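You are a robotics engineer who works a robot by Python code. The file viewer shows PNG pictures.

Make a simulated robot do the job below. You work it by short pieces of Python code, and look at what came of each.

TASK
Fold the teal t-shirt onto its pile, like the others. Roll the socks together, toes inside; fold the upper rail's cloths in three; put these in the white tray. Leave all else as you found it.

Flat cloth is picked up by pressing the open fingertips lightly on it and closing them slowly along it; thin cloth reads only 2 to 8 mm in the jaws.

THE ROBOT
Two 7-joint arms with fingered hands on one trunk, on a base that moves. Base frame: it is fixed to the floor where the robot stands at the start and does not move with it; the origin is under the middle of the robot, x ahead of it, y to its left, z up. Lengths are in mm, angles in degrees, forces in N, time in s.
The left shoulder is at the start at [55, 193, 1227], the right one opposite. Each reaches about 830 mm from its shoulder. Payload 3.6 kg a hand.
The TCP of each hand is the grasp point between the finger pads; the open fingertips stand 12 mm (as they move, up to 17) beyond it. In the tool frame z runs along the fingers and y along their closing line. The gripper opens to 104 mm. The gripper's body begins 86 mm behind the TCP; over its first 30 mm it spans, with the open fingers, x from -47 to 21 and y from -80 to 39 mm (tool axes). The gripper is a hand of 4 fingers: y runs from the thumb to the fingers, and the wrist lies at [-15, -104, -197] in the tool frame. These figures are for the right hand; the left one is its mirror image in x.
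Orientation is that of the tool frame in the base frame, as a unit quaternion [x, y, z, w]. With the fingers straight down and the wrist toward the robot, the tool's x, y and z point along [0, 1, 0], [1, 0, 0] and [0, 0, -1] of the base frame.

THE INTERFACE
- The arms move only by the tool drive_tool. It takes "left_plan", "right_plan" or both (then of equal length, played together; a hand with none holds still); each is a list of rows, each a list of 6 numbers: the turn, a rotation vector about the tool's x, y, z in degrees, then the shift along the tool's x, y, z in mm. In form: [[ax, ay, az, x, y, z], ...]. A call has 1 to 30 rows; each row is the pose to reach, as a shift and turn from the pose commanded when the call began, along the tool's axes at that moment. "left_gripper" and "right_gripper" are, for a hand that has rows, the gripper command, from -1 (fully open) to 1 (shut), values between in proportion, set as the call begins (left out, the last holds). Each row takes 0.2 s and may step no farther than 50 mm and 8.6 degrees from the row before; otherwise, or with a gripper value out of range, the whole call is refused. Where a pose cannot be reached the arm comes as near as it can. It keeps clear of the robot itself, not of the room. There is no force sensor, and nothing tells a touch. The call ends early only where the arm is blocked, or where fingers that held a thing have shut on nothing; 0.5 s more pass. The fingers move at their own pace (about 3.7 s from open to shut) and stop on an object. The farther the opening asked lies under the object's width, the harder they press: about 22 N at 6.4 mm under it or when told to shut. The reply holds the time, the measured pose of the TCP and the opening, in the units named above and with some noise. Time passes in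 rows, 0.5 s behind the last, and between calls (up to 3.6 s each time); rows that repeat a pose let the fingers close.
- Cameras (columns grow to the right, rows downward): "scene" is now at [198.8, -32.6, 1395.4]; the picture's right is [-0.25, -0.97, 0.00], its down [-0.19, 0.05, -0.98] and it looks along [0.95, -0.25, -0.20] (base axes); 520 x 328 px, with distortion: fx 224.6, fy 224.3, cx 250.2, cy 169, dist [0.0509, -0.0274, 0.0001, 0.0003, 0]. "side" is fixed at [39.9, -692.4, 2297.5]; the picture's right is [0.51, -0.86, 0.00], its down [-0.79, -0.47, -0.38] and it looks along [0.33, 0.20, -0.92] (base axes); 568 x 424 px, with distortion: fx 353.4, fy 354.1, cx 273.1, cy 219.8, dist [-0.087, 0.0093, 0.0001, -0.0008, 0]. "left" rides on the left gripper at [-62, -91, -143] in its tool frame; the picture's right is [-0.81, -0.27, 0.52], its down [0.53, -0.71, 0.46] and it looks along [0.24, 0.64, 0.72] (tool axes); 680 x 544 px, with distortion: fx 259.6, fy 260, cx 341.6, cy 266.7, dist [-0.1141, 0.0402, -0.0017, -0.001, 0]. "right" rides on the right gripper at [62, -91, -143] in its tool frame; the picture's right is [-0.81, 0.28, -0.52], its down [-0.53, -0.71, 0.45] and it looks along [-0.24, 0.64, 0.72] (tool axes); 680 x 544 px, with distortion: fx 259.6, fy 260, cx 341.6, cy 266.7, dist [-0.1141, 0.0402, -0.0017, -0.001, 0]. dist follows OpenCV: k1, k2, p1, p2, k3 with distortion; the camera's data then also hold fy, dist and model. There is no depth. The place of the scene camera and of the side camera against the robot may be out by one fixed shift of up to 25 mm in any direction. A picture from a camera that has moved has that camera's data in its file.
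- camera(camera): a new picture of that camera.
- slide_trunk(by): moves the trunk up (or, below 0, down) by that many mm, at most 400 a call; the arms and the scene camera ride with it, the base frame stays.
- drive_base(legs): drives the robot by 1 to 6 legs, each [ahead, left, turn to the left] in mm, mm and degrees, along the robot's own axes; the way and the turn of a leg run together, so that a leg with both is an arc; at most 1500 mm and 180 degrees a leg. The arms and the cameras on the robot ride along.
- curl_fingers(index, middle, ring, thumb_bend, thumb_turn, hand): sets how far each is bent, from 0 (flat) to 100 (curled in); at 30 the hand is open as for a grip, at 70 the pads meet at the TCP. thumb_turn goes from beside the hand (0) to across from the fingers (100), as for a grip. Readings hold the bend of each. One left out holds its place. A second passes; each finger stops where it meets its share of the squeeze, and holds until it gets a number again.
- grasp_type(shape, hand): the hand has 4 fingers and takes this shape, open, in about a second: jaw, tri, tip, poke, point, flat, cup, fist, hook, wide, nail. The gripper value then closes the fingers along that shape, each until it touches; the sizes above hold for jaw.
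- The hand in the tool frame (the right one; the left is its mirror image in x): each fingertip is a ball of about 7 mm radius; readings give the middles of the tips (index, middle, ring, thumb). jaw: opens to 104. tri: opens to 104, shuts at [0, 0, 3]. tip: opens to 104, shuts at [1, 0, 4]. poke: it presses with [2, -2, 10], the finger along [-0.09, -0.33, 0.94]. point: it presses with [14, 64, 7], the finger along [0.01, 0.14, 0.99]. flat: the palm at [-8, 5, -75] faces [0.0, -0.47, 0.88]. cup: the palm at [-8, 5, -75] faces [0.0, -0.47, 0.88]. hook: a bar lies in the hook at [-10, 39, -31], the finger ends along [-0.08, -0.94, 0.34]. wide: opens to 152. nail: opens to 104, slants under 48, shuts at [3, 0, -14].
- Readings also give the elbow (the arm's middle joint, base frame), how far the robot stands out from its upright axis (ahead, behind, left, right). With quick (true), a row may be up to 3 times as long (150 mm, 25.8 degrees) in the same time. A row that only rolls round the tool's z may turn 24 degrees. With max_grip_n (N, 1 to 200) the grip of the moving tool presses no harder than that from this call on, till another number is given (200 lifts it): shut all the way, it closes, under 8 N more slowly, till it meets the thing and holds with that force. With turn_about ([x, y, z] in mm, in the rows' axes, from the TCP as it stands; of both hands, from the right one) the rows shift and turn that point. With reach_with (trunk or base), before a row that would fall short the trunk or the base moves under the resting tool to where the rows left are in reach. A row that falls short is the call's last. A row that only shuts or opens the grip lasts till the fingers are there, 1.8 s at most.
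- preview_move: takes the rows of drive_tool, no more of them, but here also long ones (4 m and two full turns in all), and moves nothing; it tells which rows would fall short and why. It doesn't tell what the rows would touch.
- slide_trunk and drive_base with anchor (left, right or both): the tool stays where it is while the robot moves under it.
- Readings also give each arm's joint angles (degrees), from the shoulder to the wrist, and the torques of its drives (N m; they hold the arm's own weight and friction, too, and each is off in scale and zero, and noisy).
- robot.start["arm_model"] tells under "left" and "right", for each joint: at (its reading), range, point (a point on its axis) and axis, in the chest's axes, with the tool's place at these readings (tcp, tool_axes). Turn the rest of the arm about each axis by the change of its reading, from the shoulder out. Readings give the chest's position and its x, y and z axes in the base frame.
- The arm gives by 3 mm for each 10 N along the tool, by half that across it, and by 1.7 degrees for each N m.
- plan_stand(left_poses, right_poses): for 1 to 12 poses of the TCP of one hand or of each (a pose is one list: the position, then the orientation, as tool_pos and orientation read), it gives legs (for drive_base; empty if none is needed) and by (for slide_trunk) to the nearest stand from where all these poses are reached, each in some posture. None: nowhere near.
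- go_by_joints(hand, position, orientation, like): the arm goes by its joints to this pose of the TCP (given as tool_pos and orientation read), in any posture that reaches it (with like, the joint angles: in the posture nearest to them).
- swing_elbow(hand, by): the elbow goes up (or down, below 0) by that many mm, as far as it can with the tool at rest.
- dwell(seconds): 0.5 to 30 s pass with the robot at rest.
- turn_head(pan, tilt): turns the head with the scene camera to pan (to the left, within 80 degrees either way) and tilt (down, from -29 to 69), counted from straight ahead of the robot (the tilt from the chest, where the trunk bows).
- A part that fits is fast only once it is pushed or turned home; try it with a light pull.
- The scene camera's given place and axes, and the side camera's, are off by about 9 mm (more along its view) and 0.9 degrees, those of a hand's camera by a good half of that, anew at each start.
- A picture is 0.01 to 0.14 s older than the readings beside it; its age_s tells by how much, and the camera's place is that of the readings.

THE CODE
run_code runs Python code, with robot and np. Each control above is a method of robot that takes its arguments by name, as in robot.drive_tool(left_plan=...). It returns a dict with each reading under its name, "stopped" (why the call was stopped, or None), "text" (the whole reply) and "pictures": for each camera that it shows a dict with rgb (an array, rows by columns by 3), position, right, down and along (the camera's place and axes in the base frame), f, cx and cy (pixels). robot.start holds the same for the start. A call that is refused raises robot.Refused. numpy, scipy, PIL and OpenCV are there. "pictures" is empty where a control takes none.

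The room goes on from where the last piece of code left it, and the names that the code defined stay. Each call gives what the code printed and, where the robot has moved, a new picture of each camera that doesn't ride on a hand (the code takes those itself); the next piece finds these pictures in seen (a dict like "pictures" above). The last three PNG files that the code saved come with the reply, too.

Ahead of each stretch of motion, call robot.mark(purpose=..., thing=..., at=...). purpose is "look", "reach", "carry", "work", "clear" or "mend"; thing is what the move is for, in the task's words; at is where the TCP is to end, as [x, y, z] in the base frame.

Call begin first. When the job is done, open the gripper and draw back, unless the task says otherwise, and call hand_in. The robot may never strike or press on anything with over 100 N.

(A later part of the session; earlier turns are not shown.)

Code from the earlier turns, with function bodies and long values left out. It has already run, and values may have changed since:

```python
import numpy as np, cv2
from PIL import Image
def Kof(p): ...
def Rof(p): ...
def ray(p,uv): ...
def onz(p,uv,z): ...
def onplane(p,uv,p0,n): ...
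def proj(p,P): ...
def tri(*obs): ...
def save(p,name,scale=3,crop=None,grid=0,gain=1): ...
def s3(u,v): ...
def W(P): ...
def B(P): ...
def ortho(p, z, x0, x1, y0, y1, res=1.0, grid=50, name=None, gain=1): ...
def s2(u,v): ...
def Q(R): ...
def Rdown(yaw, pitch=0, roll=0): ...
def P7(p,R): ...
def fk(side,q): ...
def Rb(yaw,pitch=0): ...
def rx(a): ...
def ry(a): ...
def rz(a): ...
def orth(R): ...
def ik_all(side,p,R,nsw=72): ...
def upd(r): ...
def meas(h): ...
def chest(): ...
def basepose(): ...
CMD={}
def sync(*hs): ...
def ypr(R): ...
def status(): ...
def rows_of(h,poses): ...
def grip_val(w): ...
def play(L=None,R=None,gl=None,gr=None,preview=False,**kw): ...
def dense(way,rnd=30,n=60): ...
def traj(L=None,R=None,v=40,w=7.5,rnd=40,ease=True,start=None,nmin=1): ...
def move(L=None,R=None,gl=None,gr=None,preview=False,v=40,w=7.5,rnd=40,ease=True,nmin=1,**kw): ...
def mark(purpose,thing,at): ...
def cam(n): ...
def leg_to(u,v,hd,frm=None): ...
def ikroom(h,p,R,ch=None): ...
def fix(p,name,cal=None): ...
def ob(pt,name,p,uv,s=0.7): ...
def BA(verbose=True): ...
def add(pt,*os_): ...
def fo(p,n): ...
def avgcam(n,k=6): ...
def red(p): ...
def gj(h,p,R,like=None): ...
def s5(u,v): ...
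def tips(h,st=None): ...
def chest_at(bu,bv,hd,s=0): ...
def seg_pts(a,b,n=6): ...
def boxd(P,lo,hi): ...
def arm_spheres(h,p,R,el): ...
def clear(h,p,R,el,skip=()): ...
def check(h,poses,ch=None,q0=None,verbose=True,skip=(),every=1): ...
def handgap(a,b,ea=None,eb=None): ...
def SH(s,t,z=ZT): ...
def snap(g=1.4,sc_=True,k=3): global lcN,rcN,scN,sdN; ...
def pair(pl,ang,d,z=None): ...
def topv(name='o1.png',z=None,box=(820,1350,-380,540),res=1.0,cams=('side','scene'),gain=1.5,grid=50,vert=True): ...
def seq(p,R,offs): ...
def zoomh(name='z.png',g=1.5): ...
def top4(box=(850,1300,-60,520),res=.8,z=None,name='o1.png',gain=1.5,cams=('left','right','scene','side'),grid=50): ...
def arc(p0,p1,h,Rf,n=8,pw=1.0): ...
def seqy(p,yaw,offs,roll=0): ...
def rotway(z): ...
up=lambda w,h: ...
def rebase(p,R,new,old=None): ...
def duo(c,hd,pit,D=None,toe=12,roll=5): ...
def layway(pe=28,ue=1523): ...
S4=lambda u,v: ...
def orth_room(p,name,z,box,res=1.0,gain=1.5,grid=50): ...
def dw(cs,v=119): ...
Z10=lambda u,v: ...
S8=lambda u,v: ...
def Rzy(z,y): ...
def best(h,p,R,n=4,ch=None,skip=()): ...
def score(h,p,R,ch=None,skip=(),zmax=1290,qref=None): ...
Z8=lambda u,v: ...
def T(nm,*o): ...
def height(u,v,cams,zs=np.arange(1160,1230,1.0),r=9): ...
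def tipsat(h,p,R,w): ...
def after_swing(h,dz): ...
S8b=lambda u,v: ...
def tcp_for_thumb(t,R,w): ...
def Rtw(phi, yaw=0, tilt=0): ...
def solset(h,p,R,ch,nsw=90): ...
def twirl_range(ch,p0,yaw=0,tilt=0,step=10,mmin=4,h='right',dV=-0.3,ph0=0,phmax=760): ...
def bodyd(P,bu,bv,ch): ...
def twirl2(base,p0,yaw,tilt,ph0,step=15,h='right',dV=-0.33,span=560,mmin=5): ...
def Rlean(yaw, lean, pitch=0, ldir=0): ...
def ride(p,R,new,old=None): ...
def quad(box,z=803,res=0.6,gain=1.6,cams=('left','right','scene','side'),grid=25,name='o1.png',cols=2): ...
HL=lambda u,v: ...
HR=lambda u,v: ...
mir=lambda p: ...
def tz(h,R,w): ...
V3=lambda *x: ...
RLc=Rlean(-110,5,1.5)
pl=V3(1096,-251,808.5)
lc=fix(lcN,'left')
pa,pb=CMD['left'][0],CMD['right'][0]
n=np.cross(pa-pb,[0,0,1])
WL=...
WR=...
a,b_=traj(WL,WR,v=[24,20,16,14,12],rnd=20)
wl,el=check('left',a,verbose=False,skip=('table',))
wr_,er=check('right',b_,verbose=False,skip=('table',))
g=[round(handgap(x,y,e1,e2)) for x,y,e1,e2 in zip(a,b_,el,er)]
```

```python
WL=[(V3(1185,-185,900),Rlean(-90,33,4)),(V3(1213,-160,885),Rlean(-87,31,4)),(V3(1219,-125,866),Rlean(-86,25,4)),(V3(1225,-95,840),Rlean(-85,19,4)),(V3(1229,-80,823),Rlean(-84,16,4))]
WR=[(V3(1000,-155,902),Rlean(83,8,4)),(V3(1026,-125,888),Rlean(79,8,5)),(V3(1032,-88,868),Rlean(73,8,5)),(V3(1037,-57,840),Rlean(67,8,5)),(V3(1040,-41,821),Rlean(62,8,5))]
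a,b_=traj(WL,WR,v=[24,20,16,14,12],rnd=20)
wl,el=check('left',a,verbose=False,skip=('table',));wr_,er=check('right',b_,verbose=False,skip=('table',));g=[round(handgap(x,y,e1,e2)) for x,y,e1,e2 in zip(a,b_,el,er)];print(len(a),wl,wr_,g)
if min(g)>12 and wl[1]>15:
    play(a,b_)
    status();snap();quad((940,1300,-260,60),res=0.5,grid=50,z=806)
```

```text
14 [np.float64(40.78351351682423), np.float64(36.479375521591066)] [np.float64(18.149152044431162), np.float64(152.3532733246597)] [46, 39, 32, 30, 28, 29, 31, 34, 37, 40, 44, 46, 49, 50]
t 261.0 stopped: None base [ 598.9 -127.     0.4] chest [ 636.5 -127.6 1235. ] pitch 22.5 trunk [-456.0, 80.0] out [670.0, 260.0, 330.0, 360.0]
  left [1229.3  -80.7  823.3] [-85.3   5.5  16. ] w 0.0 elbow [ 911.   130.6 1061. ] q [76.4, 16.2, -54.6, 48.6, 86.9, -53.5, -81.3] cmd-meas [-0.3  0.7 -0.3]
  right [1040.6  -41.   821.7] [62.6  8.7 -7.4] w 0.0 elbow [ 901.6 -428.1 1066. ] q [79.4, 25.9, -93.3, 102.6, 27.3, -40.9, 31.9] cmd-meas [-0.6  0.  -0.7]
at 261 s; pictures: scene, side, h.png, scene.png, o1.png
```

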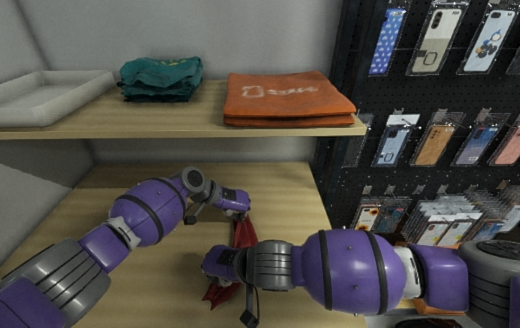

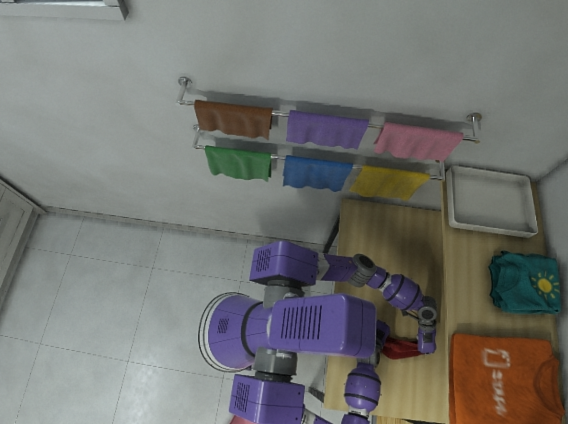

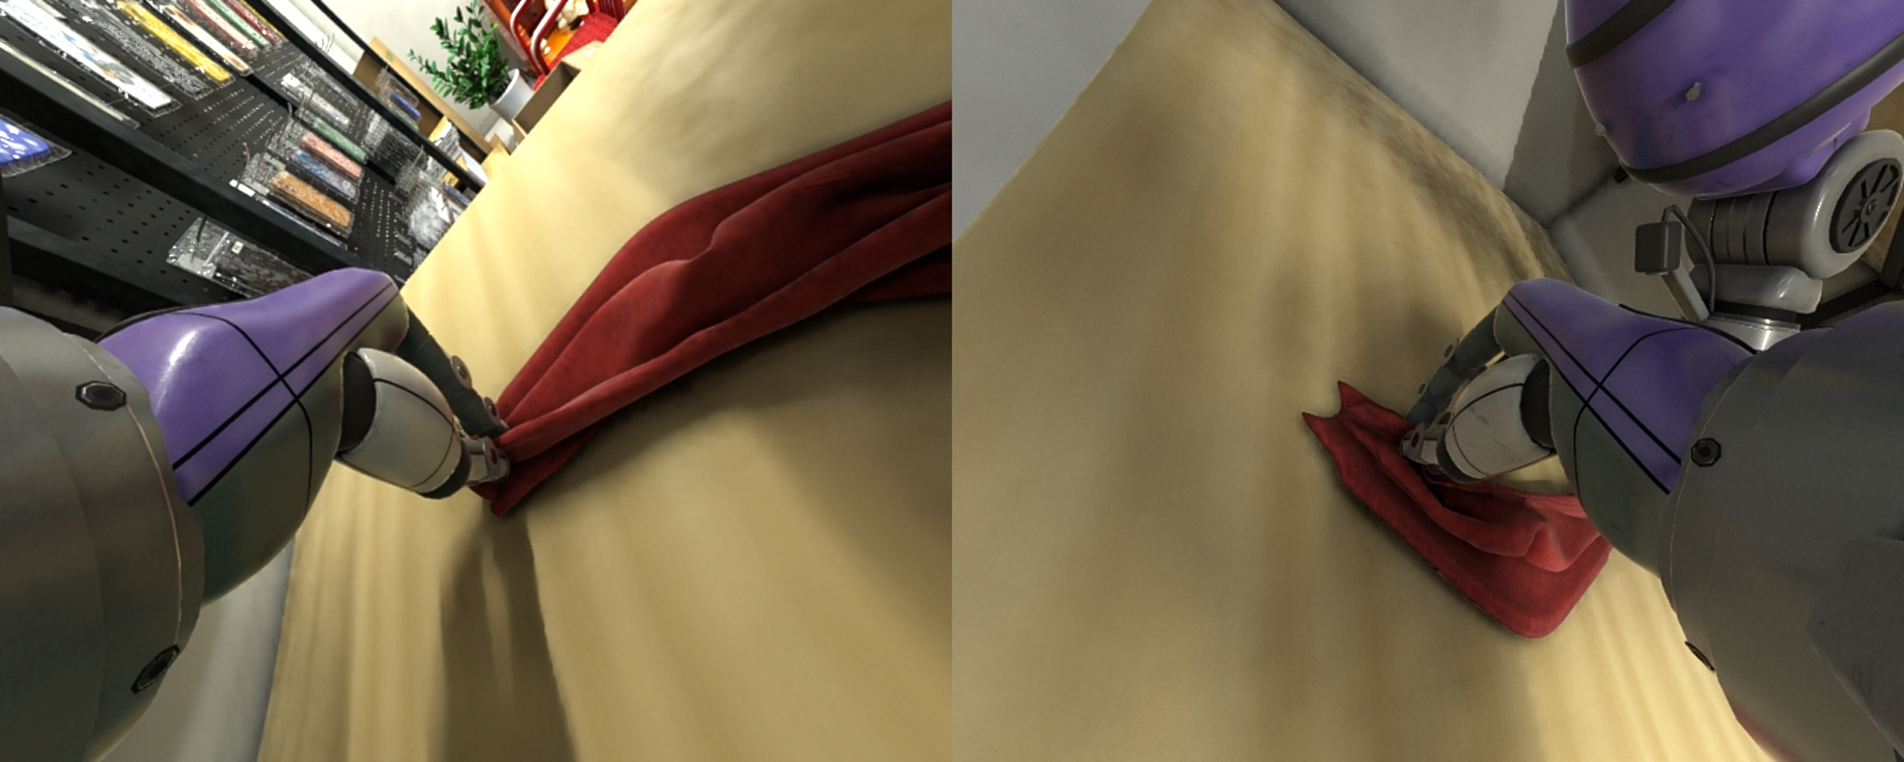

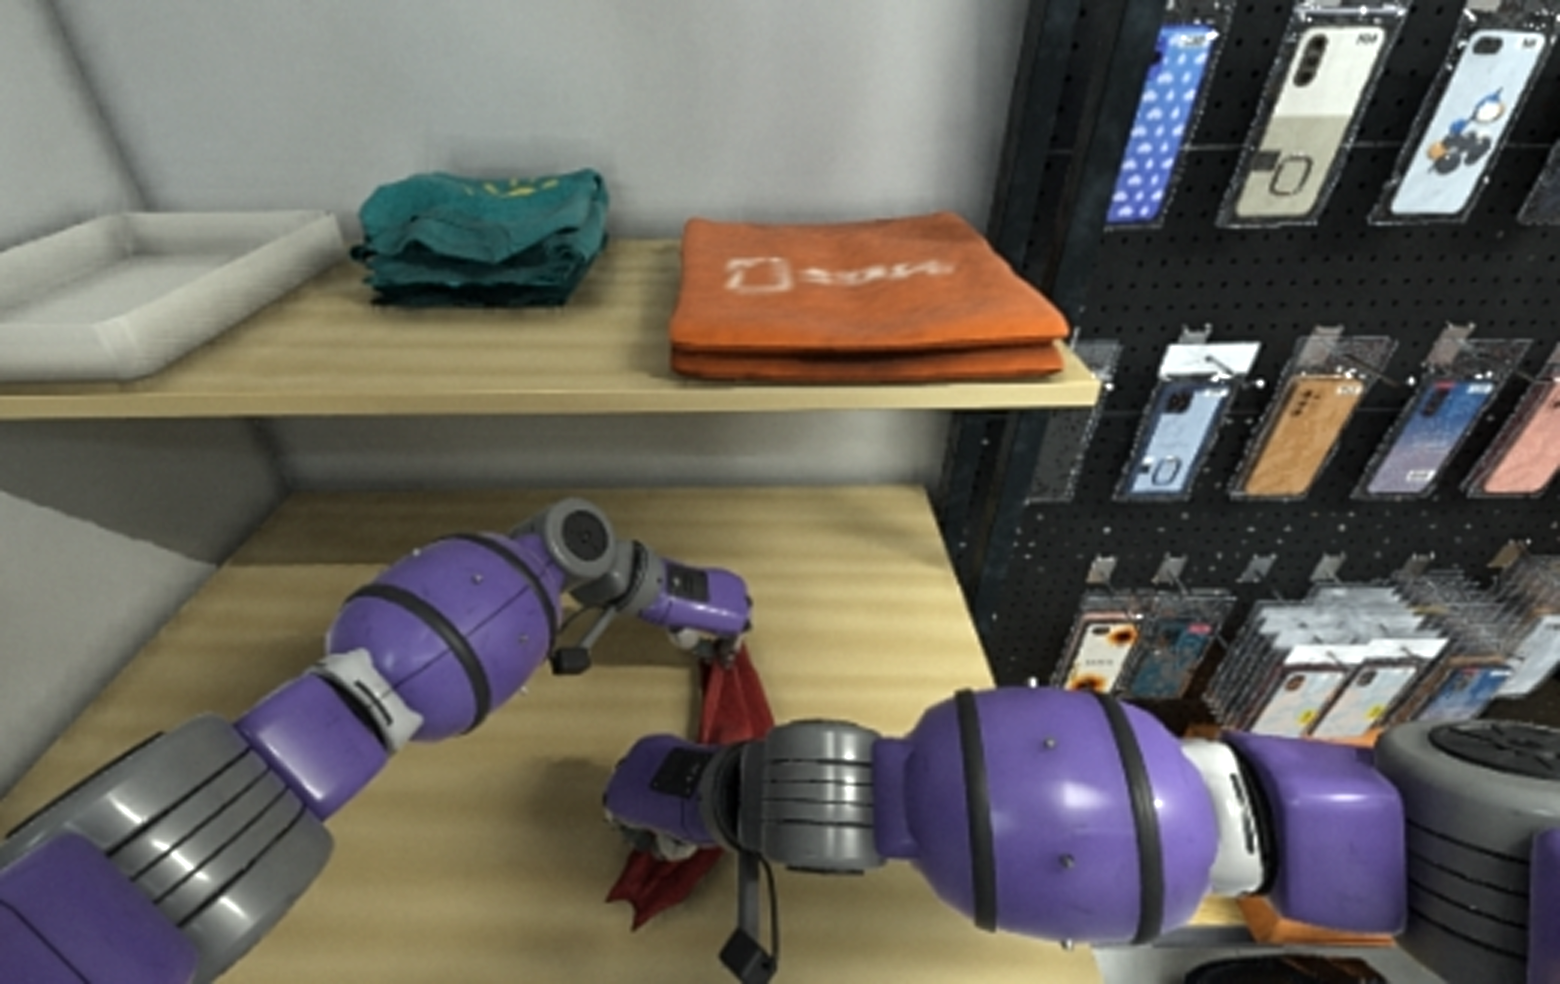

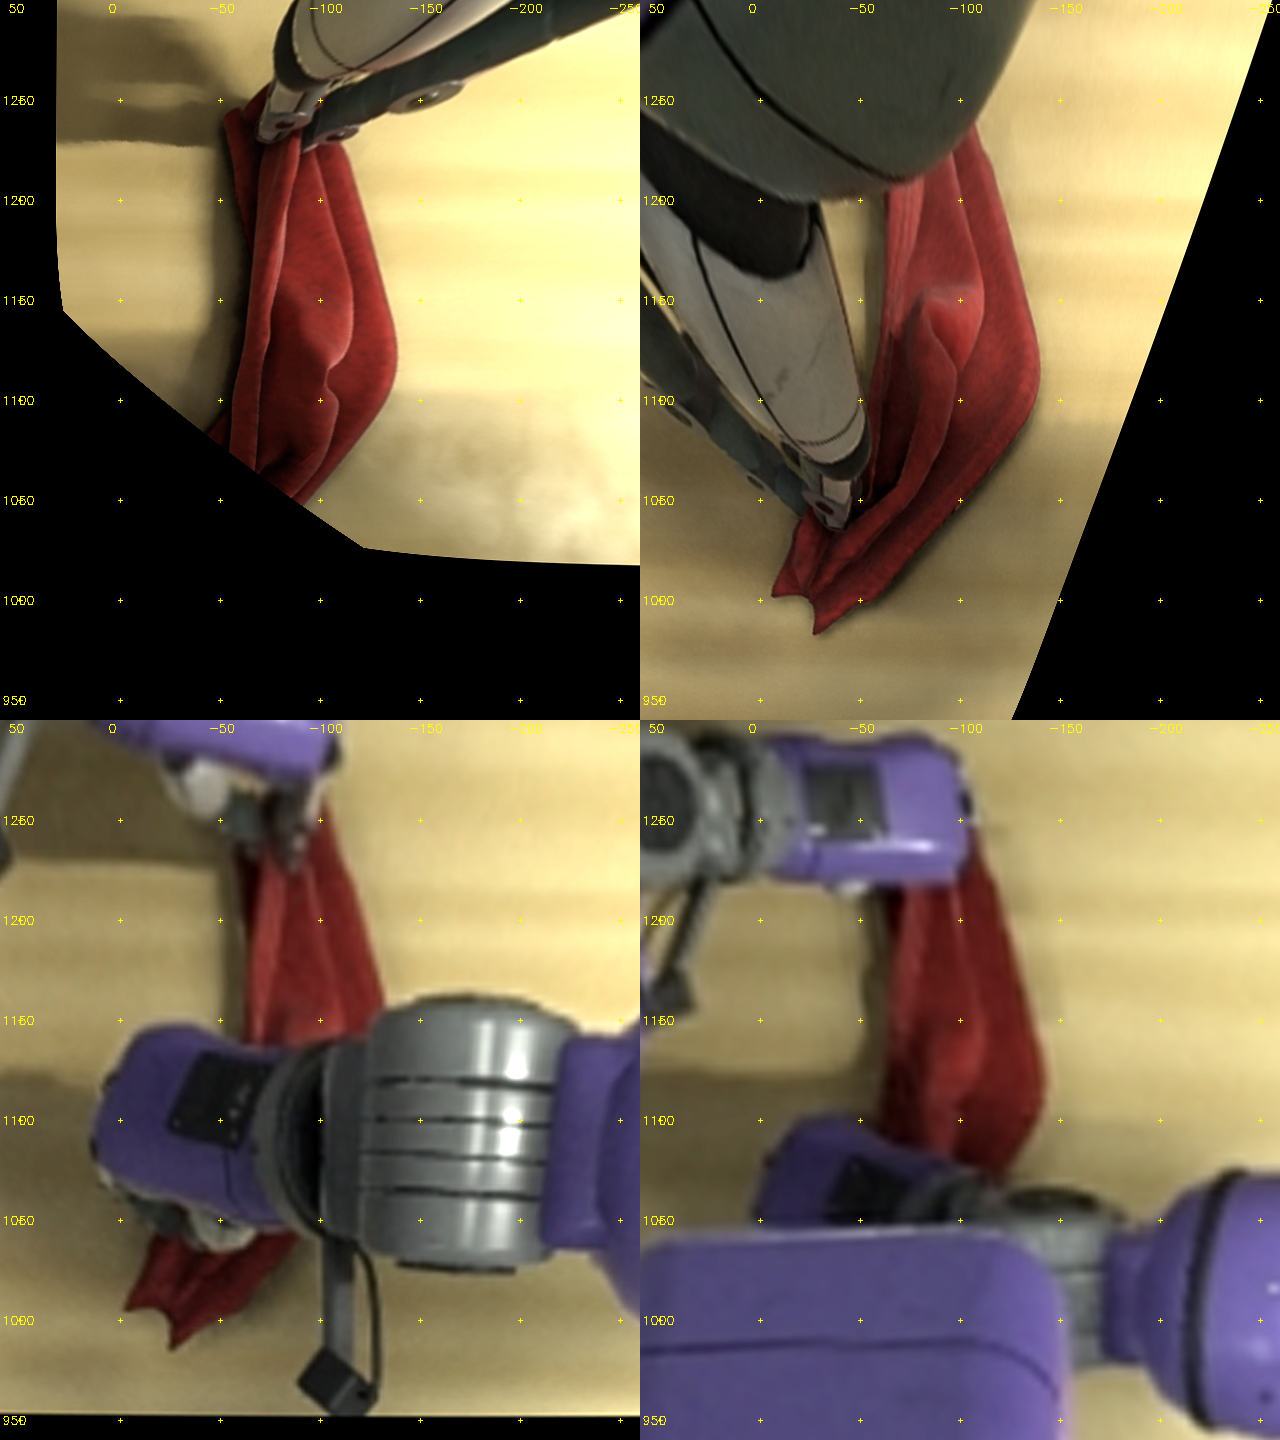

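```python
pl,Rl=CMD['left'];pr,Rr=CMD['right']
pl1=pl+[-8,-5,-1];pr1=pr+[1,-3,0]
play([(pl+(pl1-pl)*t,Rl) for t in(.5,1)],[(pr+(pr1-pr)*t,Rr) for t in(.5,1)])
mark('clear','socks',[1000,-190,930])
a0=[(pl1+[0,1*i,2*i],Rl) for i in(1,2,3)];b0=[(pr1+[1*i,1*i,2*i],Rr) for i in(1,2,3)]
a,b_=traj([(pl1+[-2,8,36],Rl),(V3(1170,20,900),Rlean(-55,22,0))],[(pr1+[0,4,36],Rr),(V3(1010,-170,925),Rlean(45,20,0))],v=[14,36],rnd=20,start={'left':a0[-1],'right':b0[-1]})
a=a0+a;b_=b0+b_
wl,el=check('left',a,verbose=False,skip=('table',));wr_,er=check('right',b_,verbose=False,skip=('table',));g=[round(handgap(x,y,e1,e2)) for x,y,e1,e2 in zip(a,b_,el,er)];print(len(a),wl,wr_,g)
play(a,b_,gl=grip_val(28),gr=grip_val(28))
status();snap();quad((940,1300,-260,60),res=0.5,grid=50,z=806)
```

```text
11 [np.float64(40.94589995742993), np.float64(28.501015265052615)] [np.float64(6.7398766554133545), np.float64(181.05386855463036)] [41, 41, 40, 41, 42, 47, 65, 93, 125, 156, 173]
t 264.5 stopped: None base [ 598.9 -127.     0.4] chest [ 636.6 -127.6 1234.9] pitch 22.5 trunk [-456.0, 80.0] out [620.0, 260.0, 480.0, 480.0]
  left [1169.5   19.2  901. ] [-56.9  12.4  18.3] w 27.6 elbow [ 814.5  278.2 1064. ] q [62.5, 47.0, -50.8, 99.7, 57.1, -41.3, -20.7] cmd-meas [ 0.5  0.8 -1. ]
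  right [1010.3 -170.8  925.6] [ 46.7  14.1 -14.4] w 28.2 elbow [ 838.  -541.3 1099. ] q [76.4, 50.5, -84.8, 137.3, 11.4, -62.5, 47.5] cmd-meas [-0.3  0.8 -0.6]
at 264 s; pictures: scene, side, h.png, scene.png, o1.png
```

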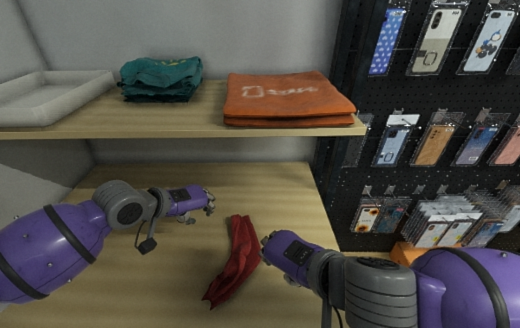

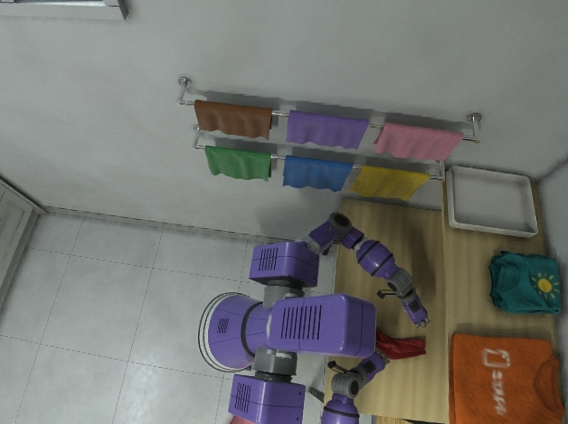

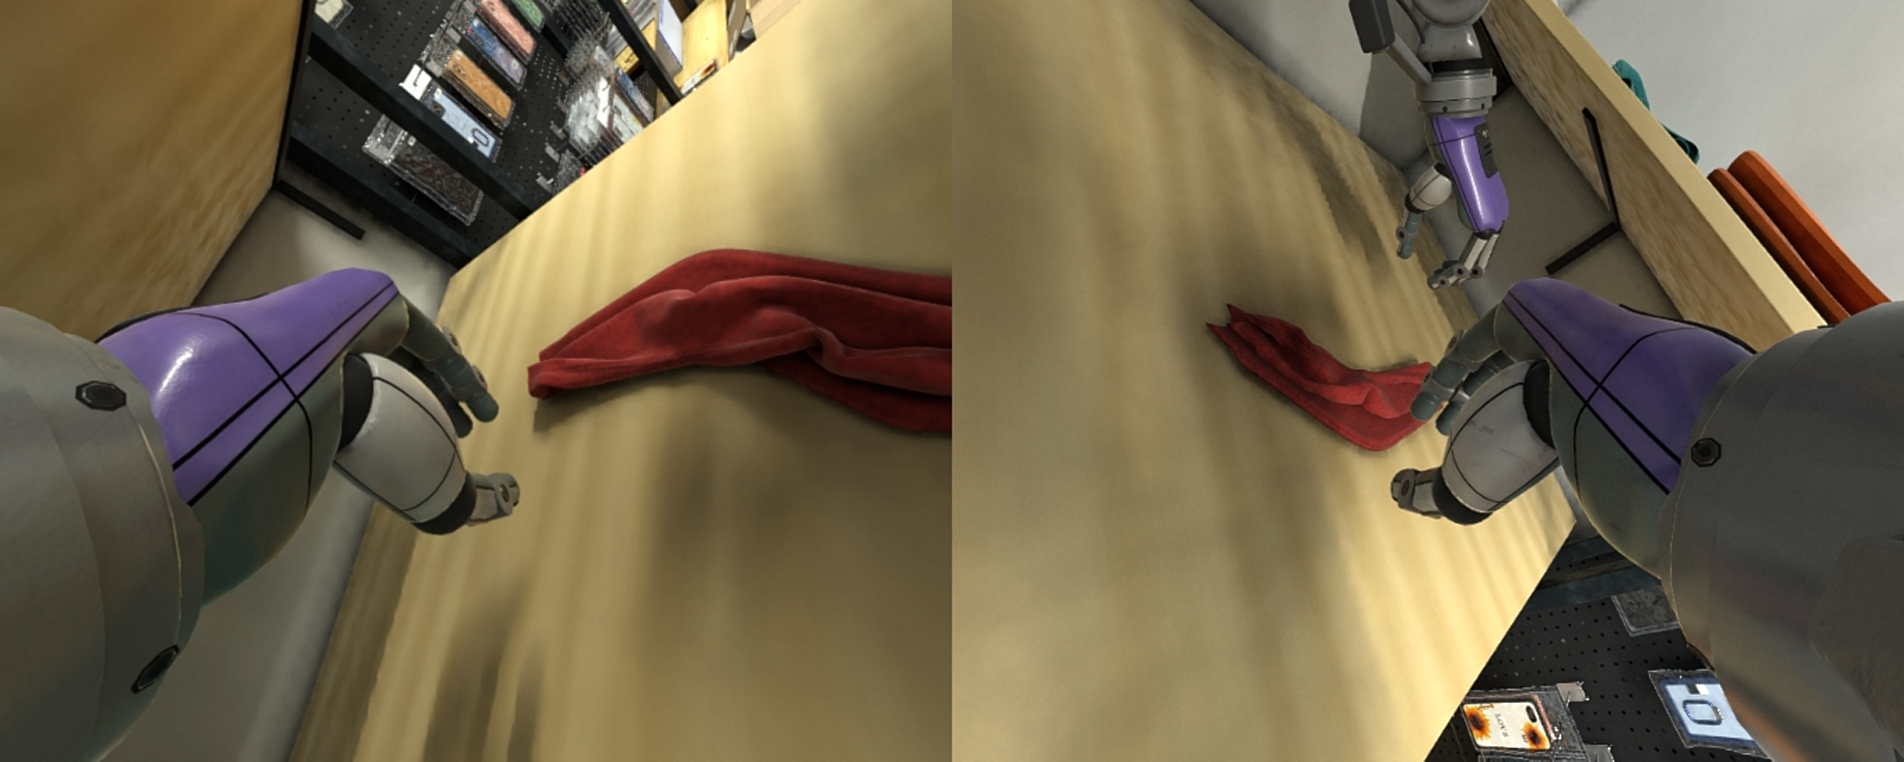

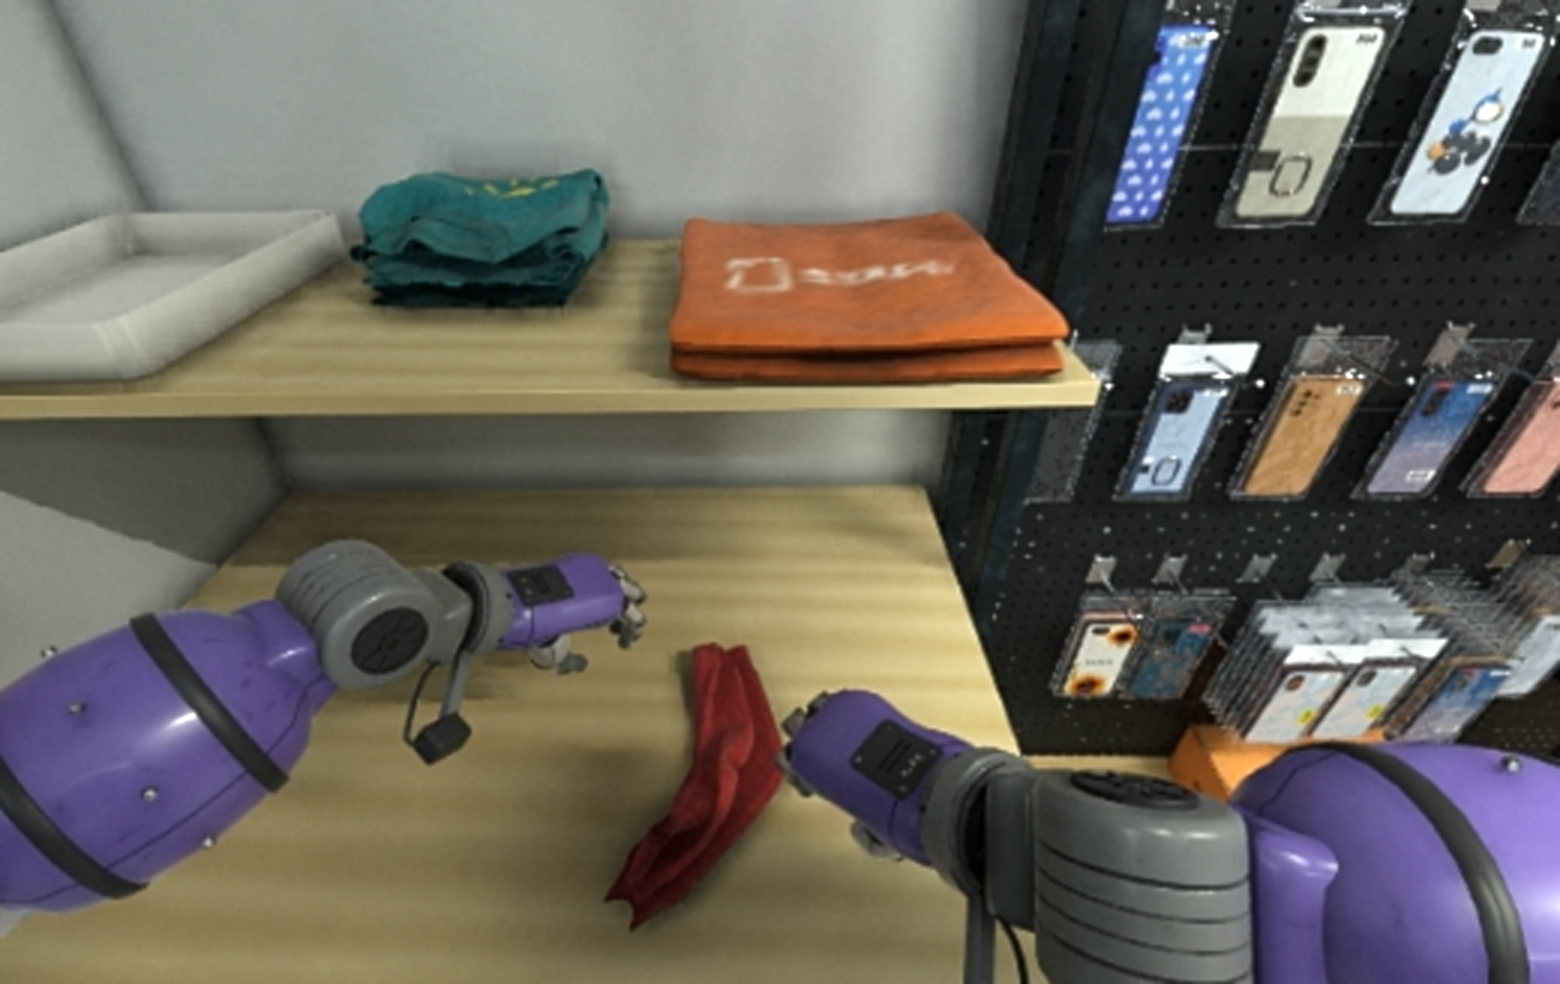

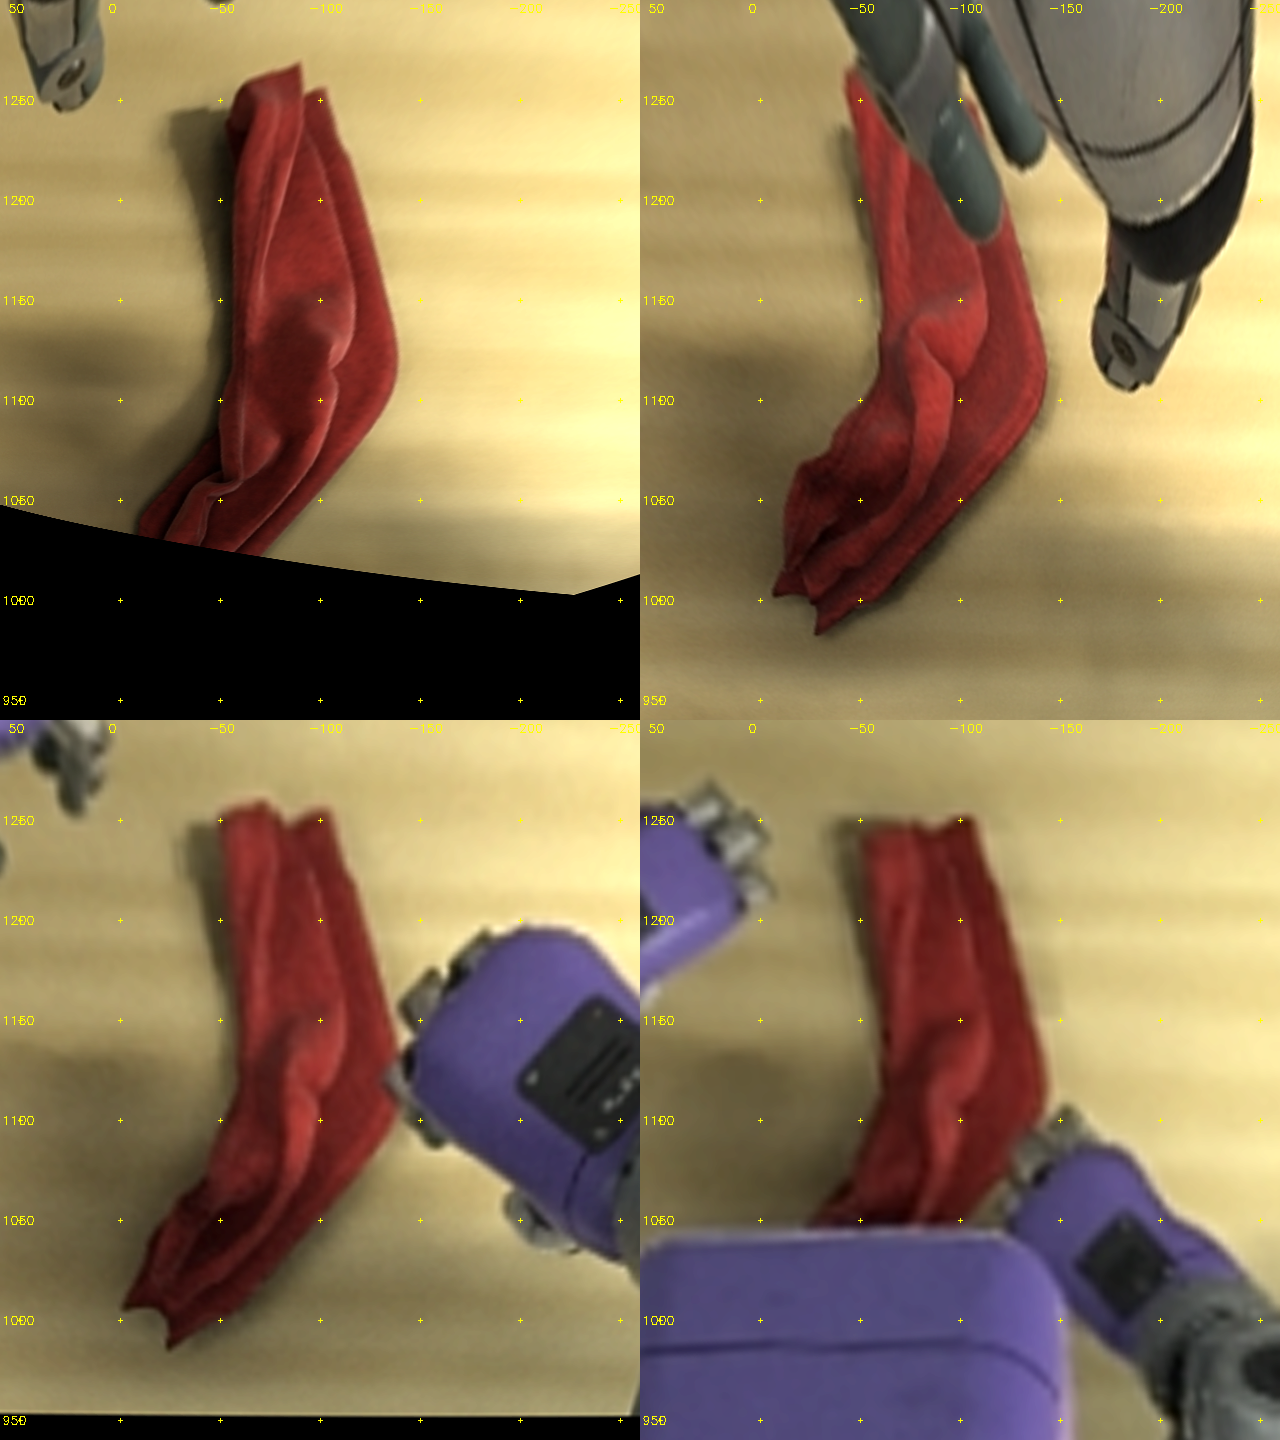

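```python
rcA=avgcam('right',6);lcA=avgcam('left',6)
save(rcA,'r.png',scale=8,crop=(170,205,350,335),gain=2.6,grid=20)
save(lcA,'l.png',scale=5,crop=(365,165,680,325),gain=2.4,grid=20)
save(avgcam('scene',6),'scene.png',scale=10,crop=(190,205,275,318),gain=2.4)
```

```text
at 264 s; pictures: r.png, l.png, scene.png
```

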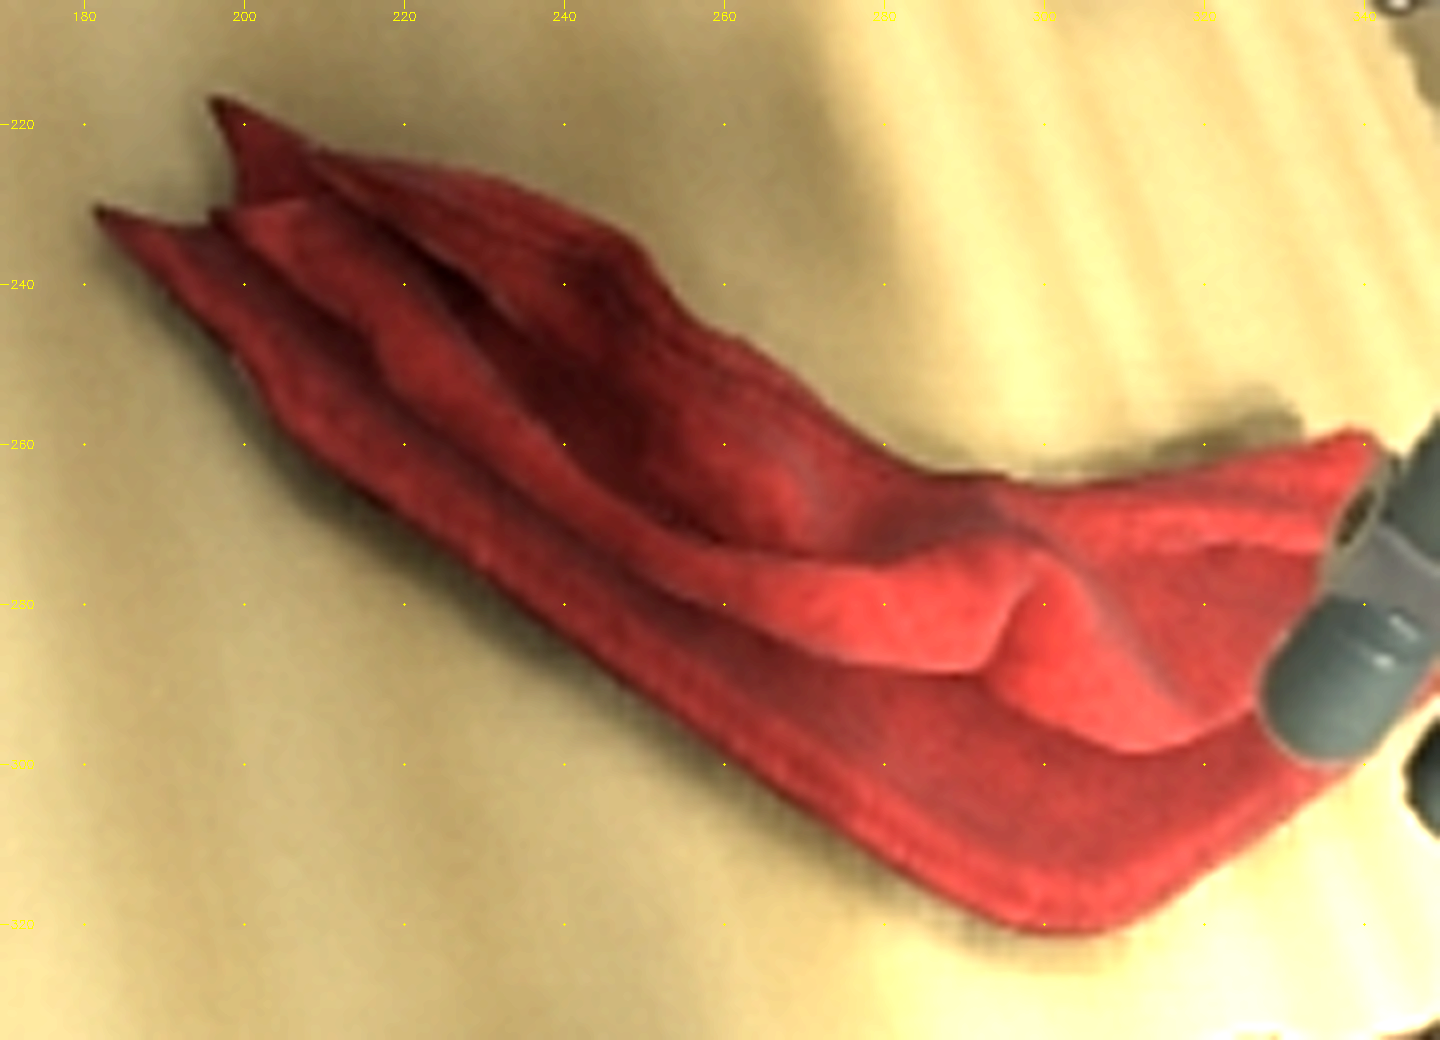

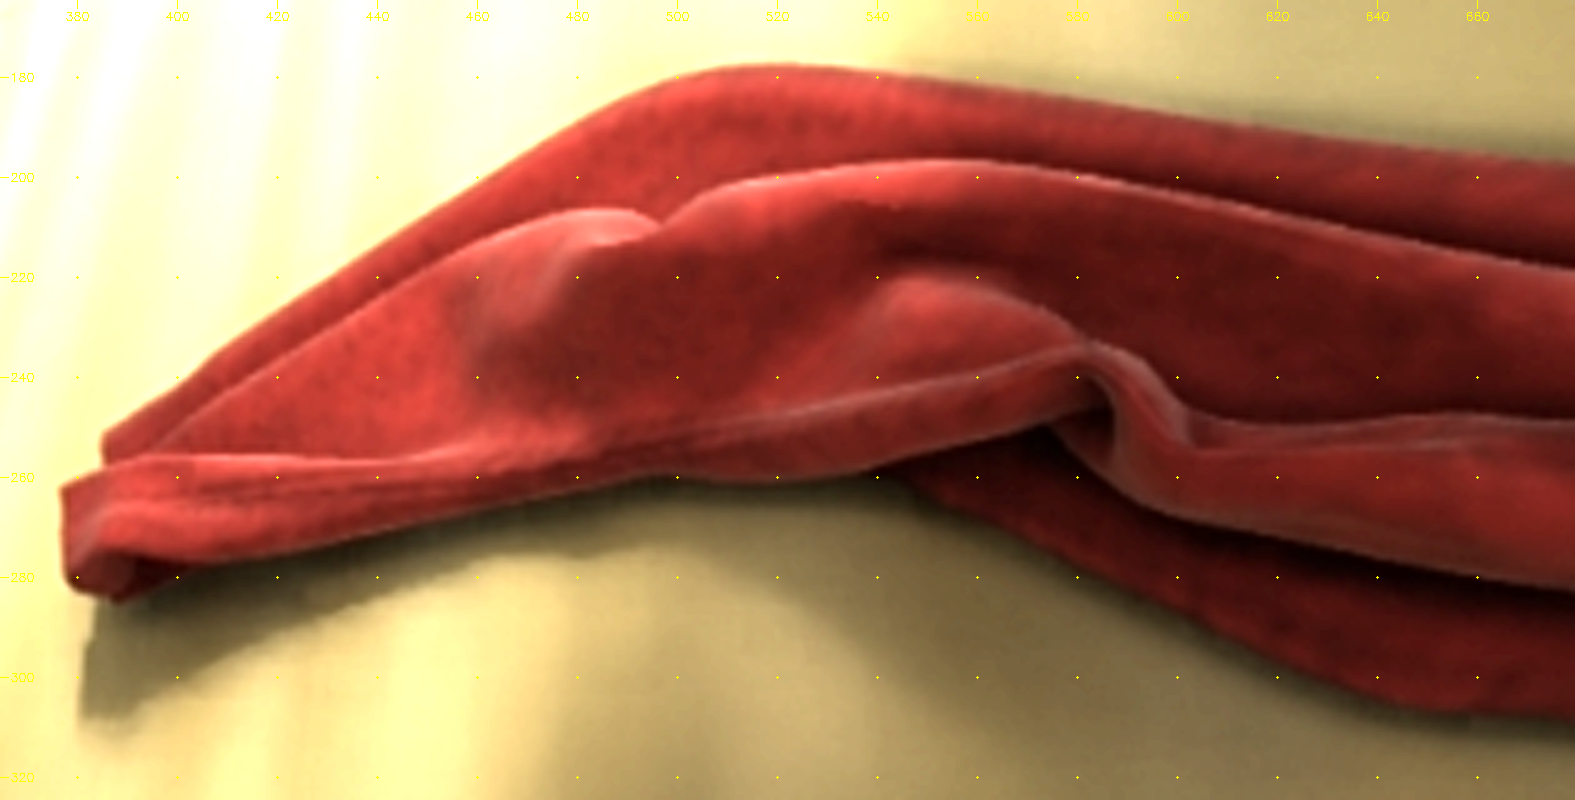

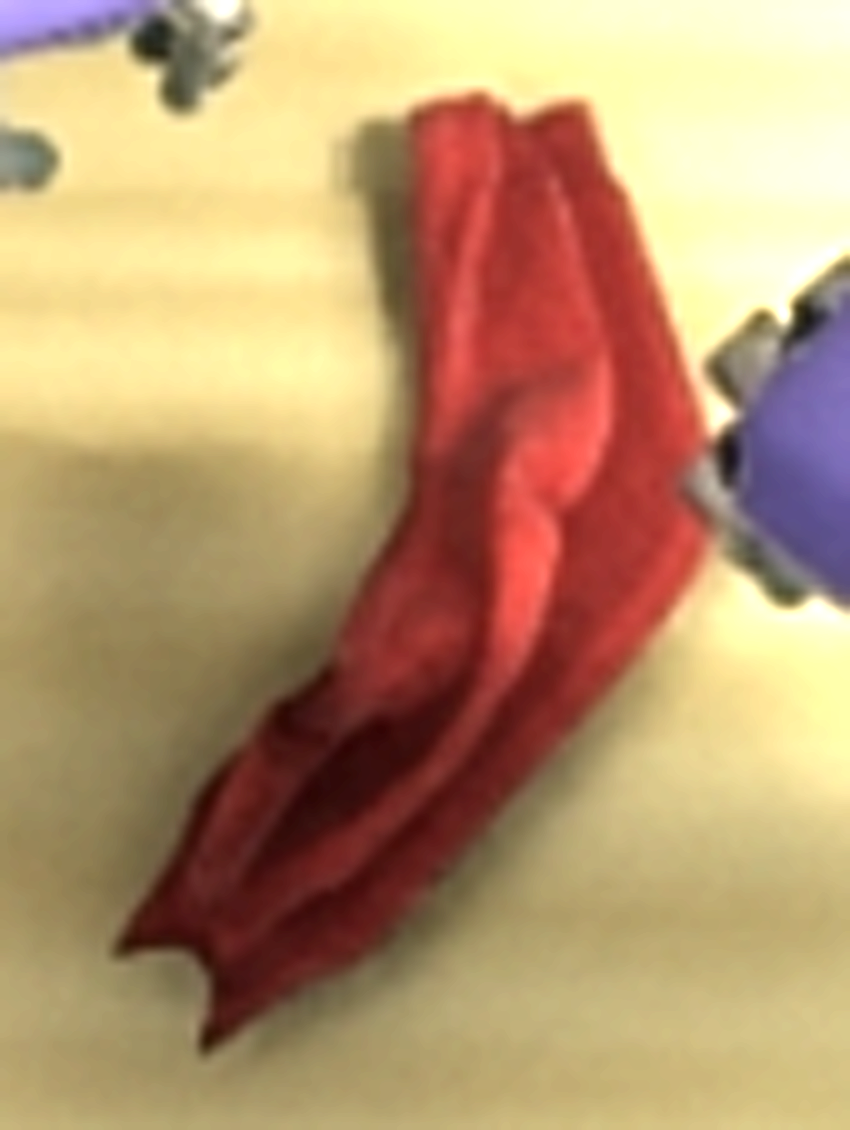

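```python
A0=V3(997,-15,0);HD=-42
def SP(s,z,lat=0,A=None,hd=None):
    A=A0 if A is None else A;hd=np.radians(HD if hd is None else hd)
    return V3(A[0]+s*np.cos(hd)-lat*np.sin(hd),A[1]+s*np.sin(hd)+lat*np.cos(hd),z)
R5=Rdown(HD,5,0)
WL=[(V3(1060,15,885),Rdown(-46,10,6)),(SP(17,848),R5)]
WR=[(V3(985,-215,880),Rlean(55,25,8,45))]
a,b_=traj(WL,[(V3(998,-192,905),Rlean(50,22,4,25))]+WR,v=36,rnd=30)
wl,el=check('left',a,every=2,skip=('table',));wr_,er=check('right',b_,verbose=False,skip=('table',));g=[round(handgap(x,y,e1,e2)) for x,y,e1,e2 in zip(a,b_,el,er)];print(len(a),wl,wr_,g)
for p,R in[(SP(19,810),R5),(SP(45,860),Rdown(HD,-10,0)),(SP(72,840),Rdown(HD,-30,0)),(SP(120,840),Rdown(HD,-40,0))]:
    s,x=score('left',p,R,skip=('table',),zmax=1400);print(round(s),x.round(),round(handgap((p,R),WR[-1])),round(handgap((p,R),CMD['right'])))
```

```text
l 0 [1155.   19.  898.] [-55.  12.  17.] d 421 q [ 59.  47. -47. 103.  55. -43. -19.] el [ 803.  280. 1055.] m 41 clr 102 shelf 2
l 2 [1094.   17.  890.] [-49.  11.  10.] d 376 q [ 49.  51. -42. 114.  50. -48.  -5.] el [ 767.  296. 1048.] m 30 clr 92 low 5
l 4 [1040.   -1.  871.] [-44.   8.   4.] d 344 q [ 41.  51. -40. 122.  43. -53.   6.] el [ 742.  295. 1034.] m 22 clr 93 low 5
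l 6 [1010.  -26.  848.] [-42.   5.   0.] d 336 q [ 39.  47. -43. 124.  37. -57.  12.] el [ 737.  281. 1016.] m 20 clr 107 low 5
7 [np.float64(20.456646942284863), np.float64(88.0304530638316)] [np.float64(6.678239213538404), np.float64(192.31921419330007)] [170, 164, 162, 159, 154, 145, 142]
52 [ 17.   4.  -3. 118.  28. -78. -35. 654.  85. 915.  26.] 141 101
59 [ 48.  30. -39. 115.  39. -85.   7. 794. 208. 986.  29.] 121 64
81 [  93.   28.  -93.   92.   69.  -72.   24.  926.  187. 1130.   43.] 100 12
30 [  75.    6.  -55.   65.   44.  -99.    3.  911.   73. 1049.   16.] 82 8
at 264 s; pictures: none, as the robot has not moved
```

```python
pw=V3(995,-235,872);Rw=Rlean(55,18,8,45)
pT=SP(19,809)
a,b_=traj(WL+[(pT+[0,0,14],R5),(pT,R5)],[(V3(1002,-205,898),Rlean(50,19,4,25)),(pw,Rw),(pw,Rw),(pw,Rw)],v=[36,30,18,8],rnd=20)
print(check('right',b_,verbose=False,skip=('table',))[0],tz('left',R5,25))
mark('reach','socks',pT)
play(a,b_,gl=grip_val(25))
print(meas('left')[0]);snap();Image.open('h.png').save('z.png')
play([(pT,R5)]*6,gl=1)
mark('work','socks',SP(72,840))
a,_=traj([(SP(21,830),R5),(SP(30,852),Rdown(HD,-3,0))],None,v=12,rnd=10)
play(a)
status();snap()
```

```text
[np.float64(6.923265557973764), np.float64(192.36197754280496)] [ -9.5  -9.1  -5.4 -12. ]
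[1011.8  -28.7  813.8]
t 271.4 stopped: None base [ 598.9 -127.     0.4] chest [ 636.5 -127.6 1235.4] pitch 22.4 trunk [-456.0, 80.0] out [480.0, 260.0, 470.0, 540.0]
  left [1019.4  -35.9  853.3] [-41.9  -3.1   0.2] w 0.0 elbow [ 784.4  265.9 1025. ] q [51.1, 43.8, -50.8, 119.9, 40.9, -67.1, 16.1] cmd-meas [-0.1  0.8 -1.3]
  right [ 995.2 -235.4  872.6] [56.  25.6 -3.7] w 28.2 elbow [ 748.5 -602.5 1128. ] q [62.9, 69.8, -82.2, 124.0, 2.2, -9.3, 50.0] cmd-meas [-0.2  0.4 -0.6]
at 271 s; pictures: scene, side, z.png, h.png, scene.png
```

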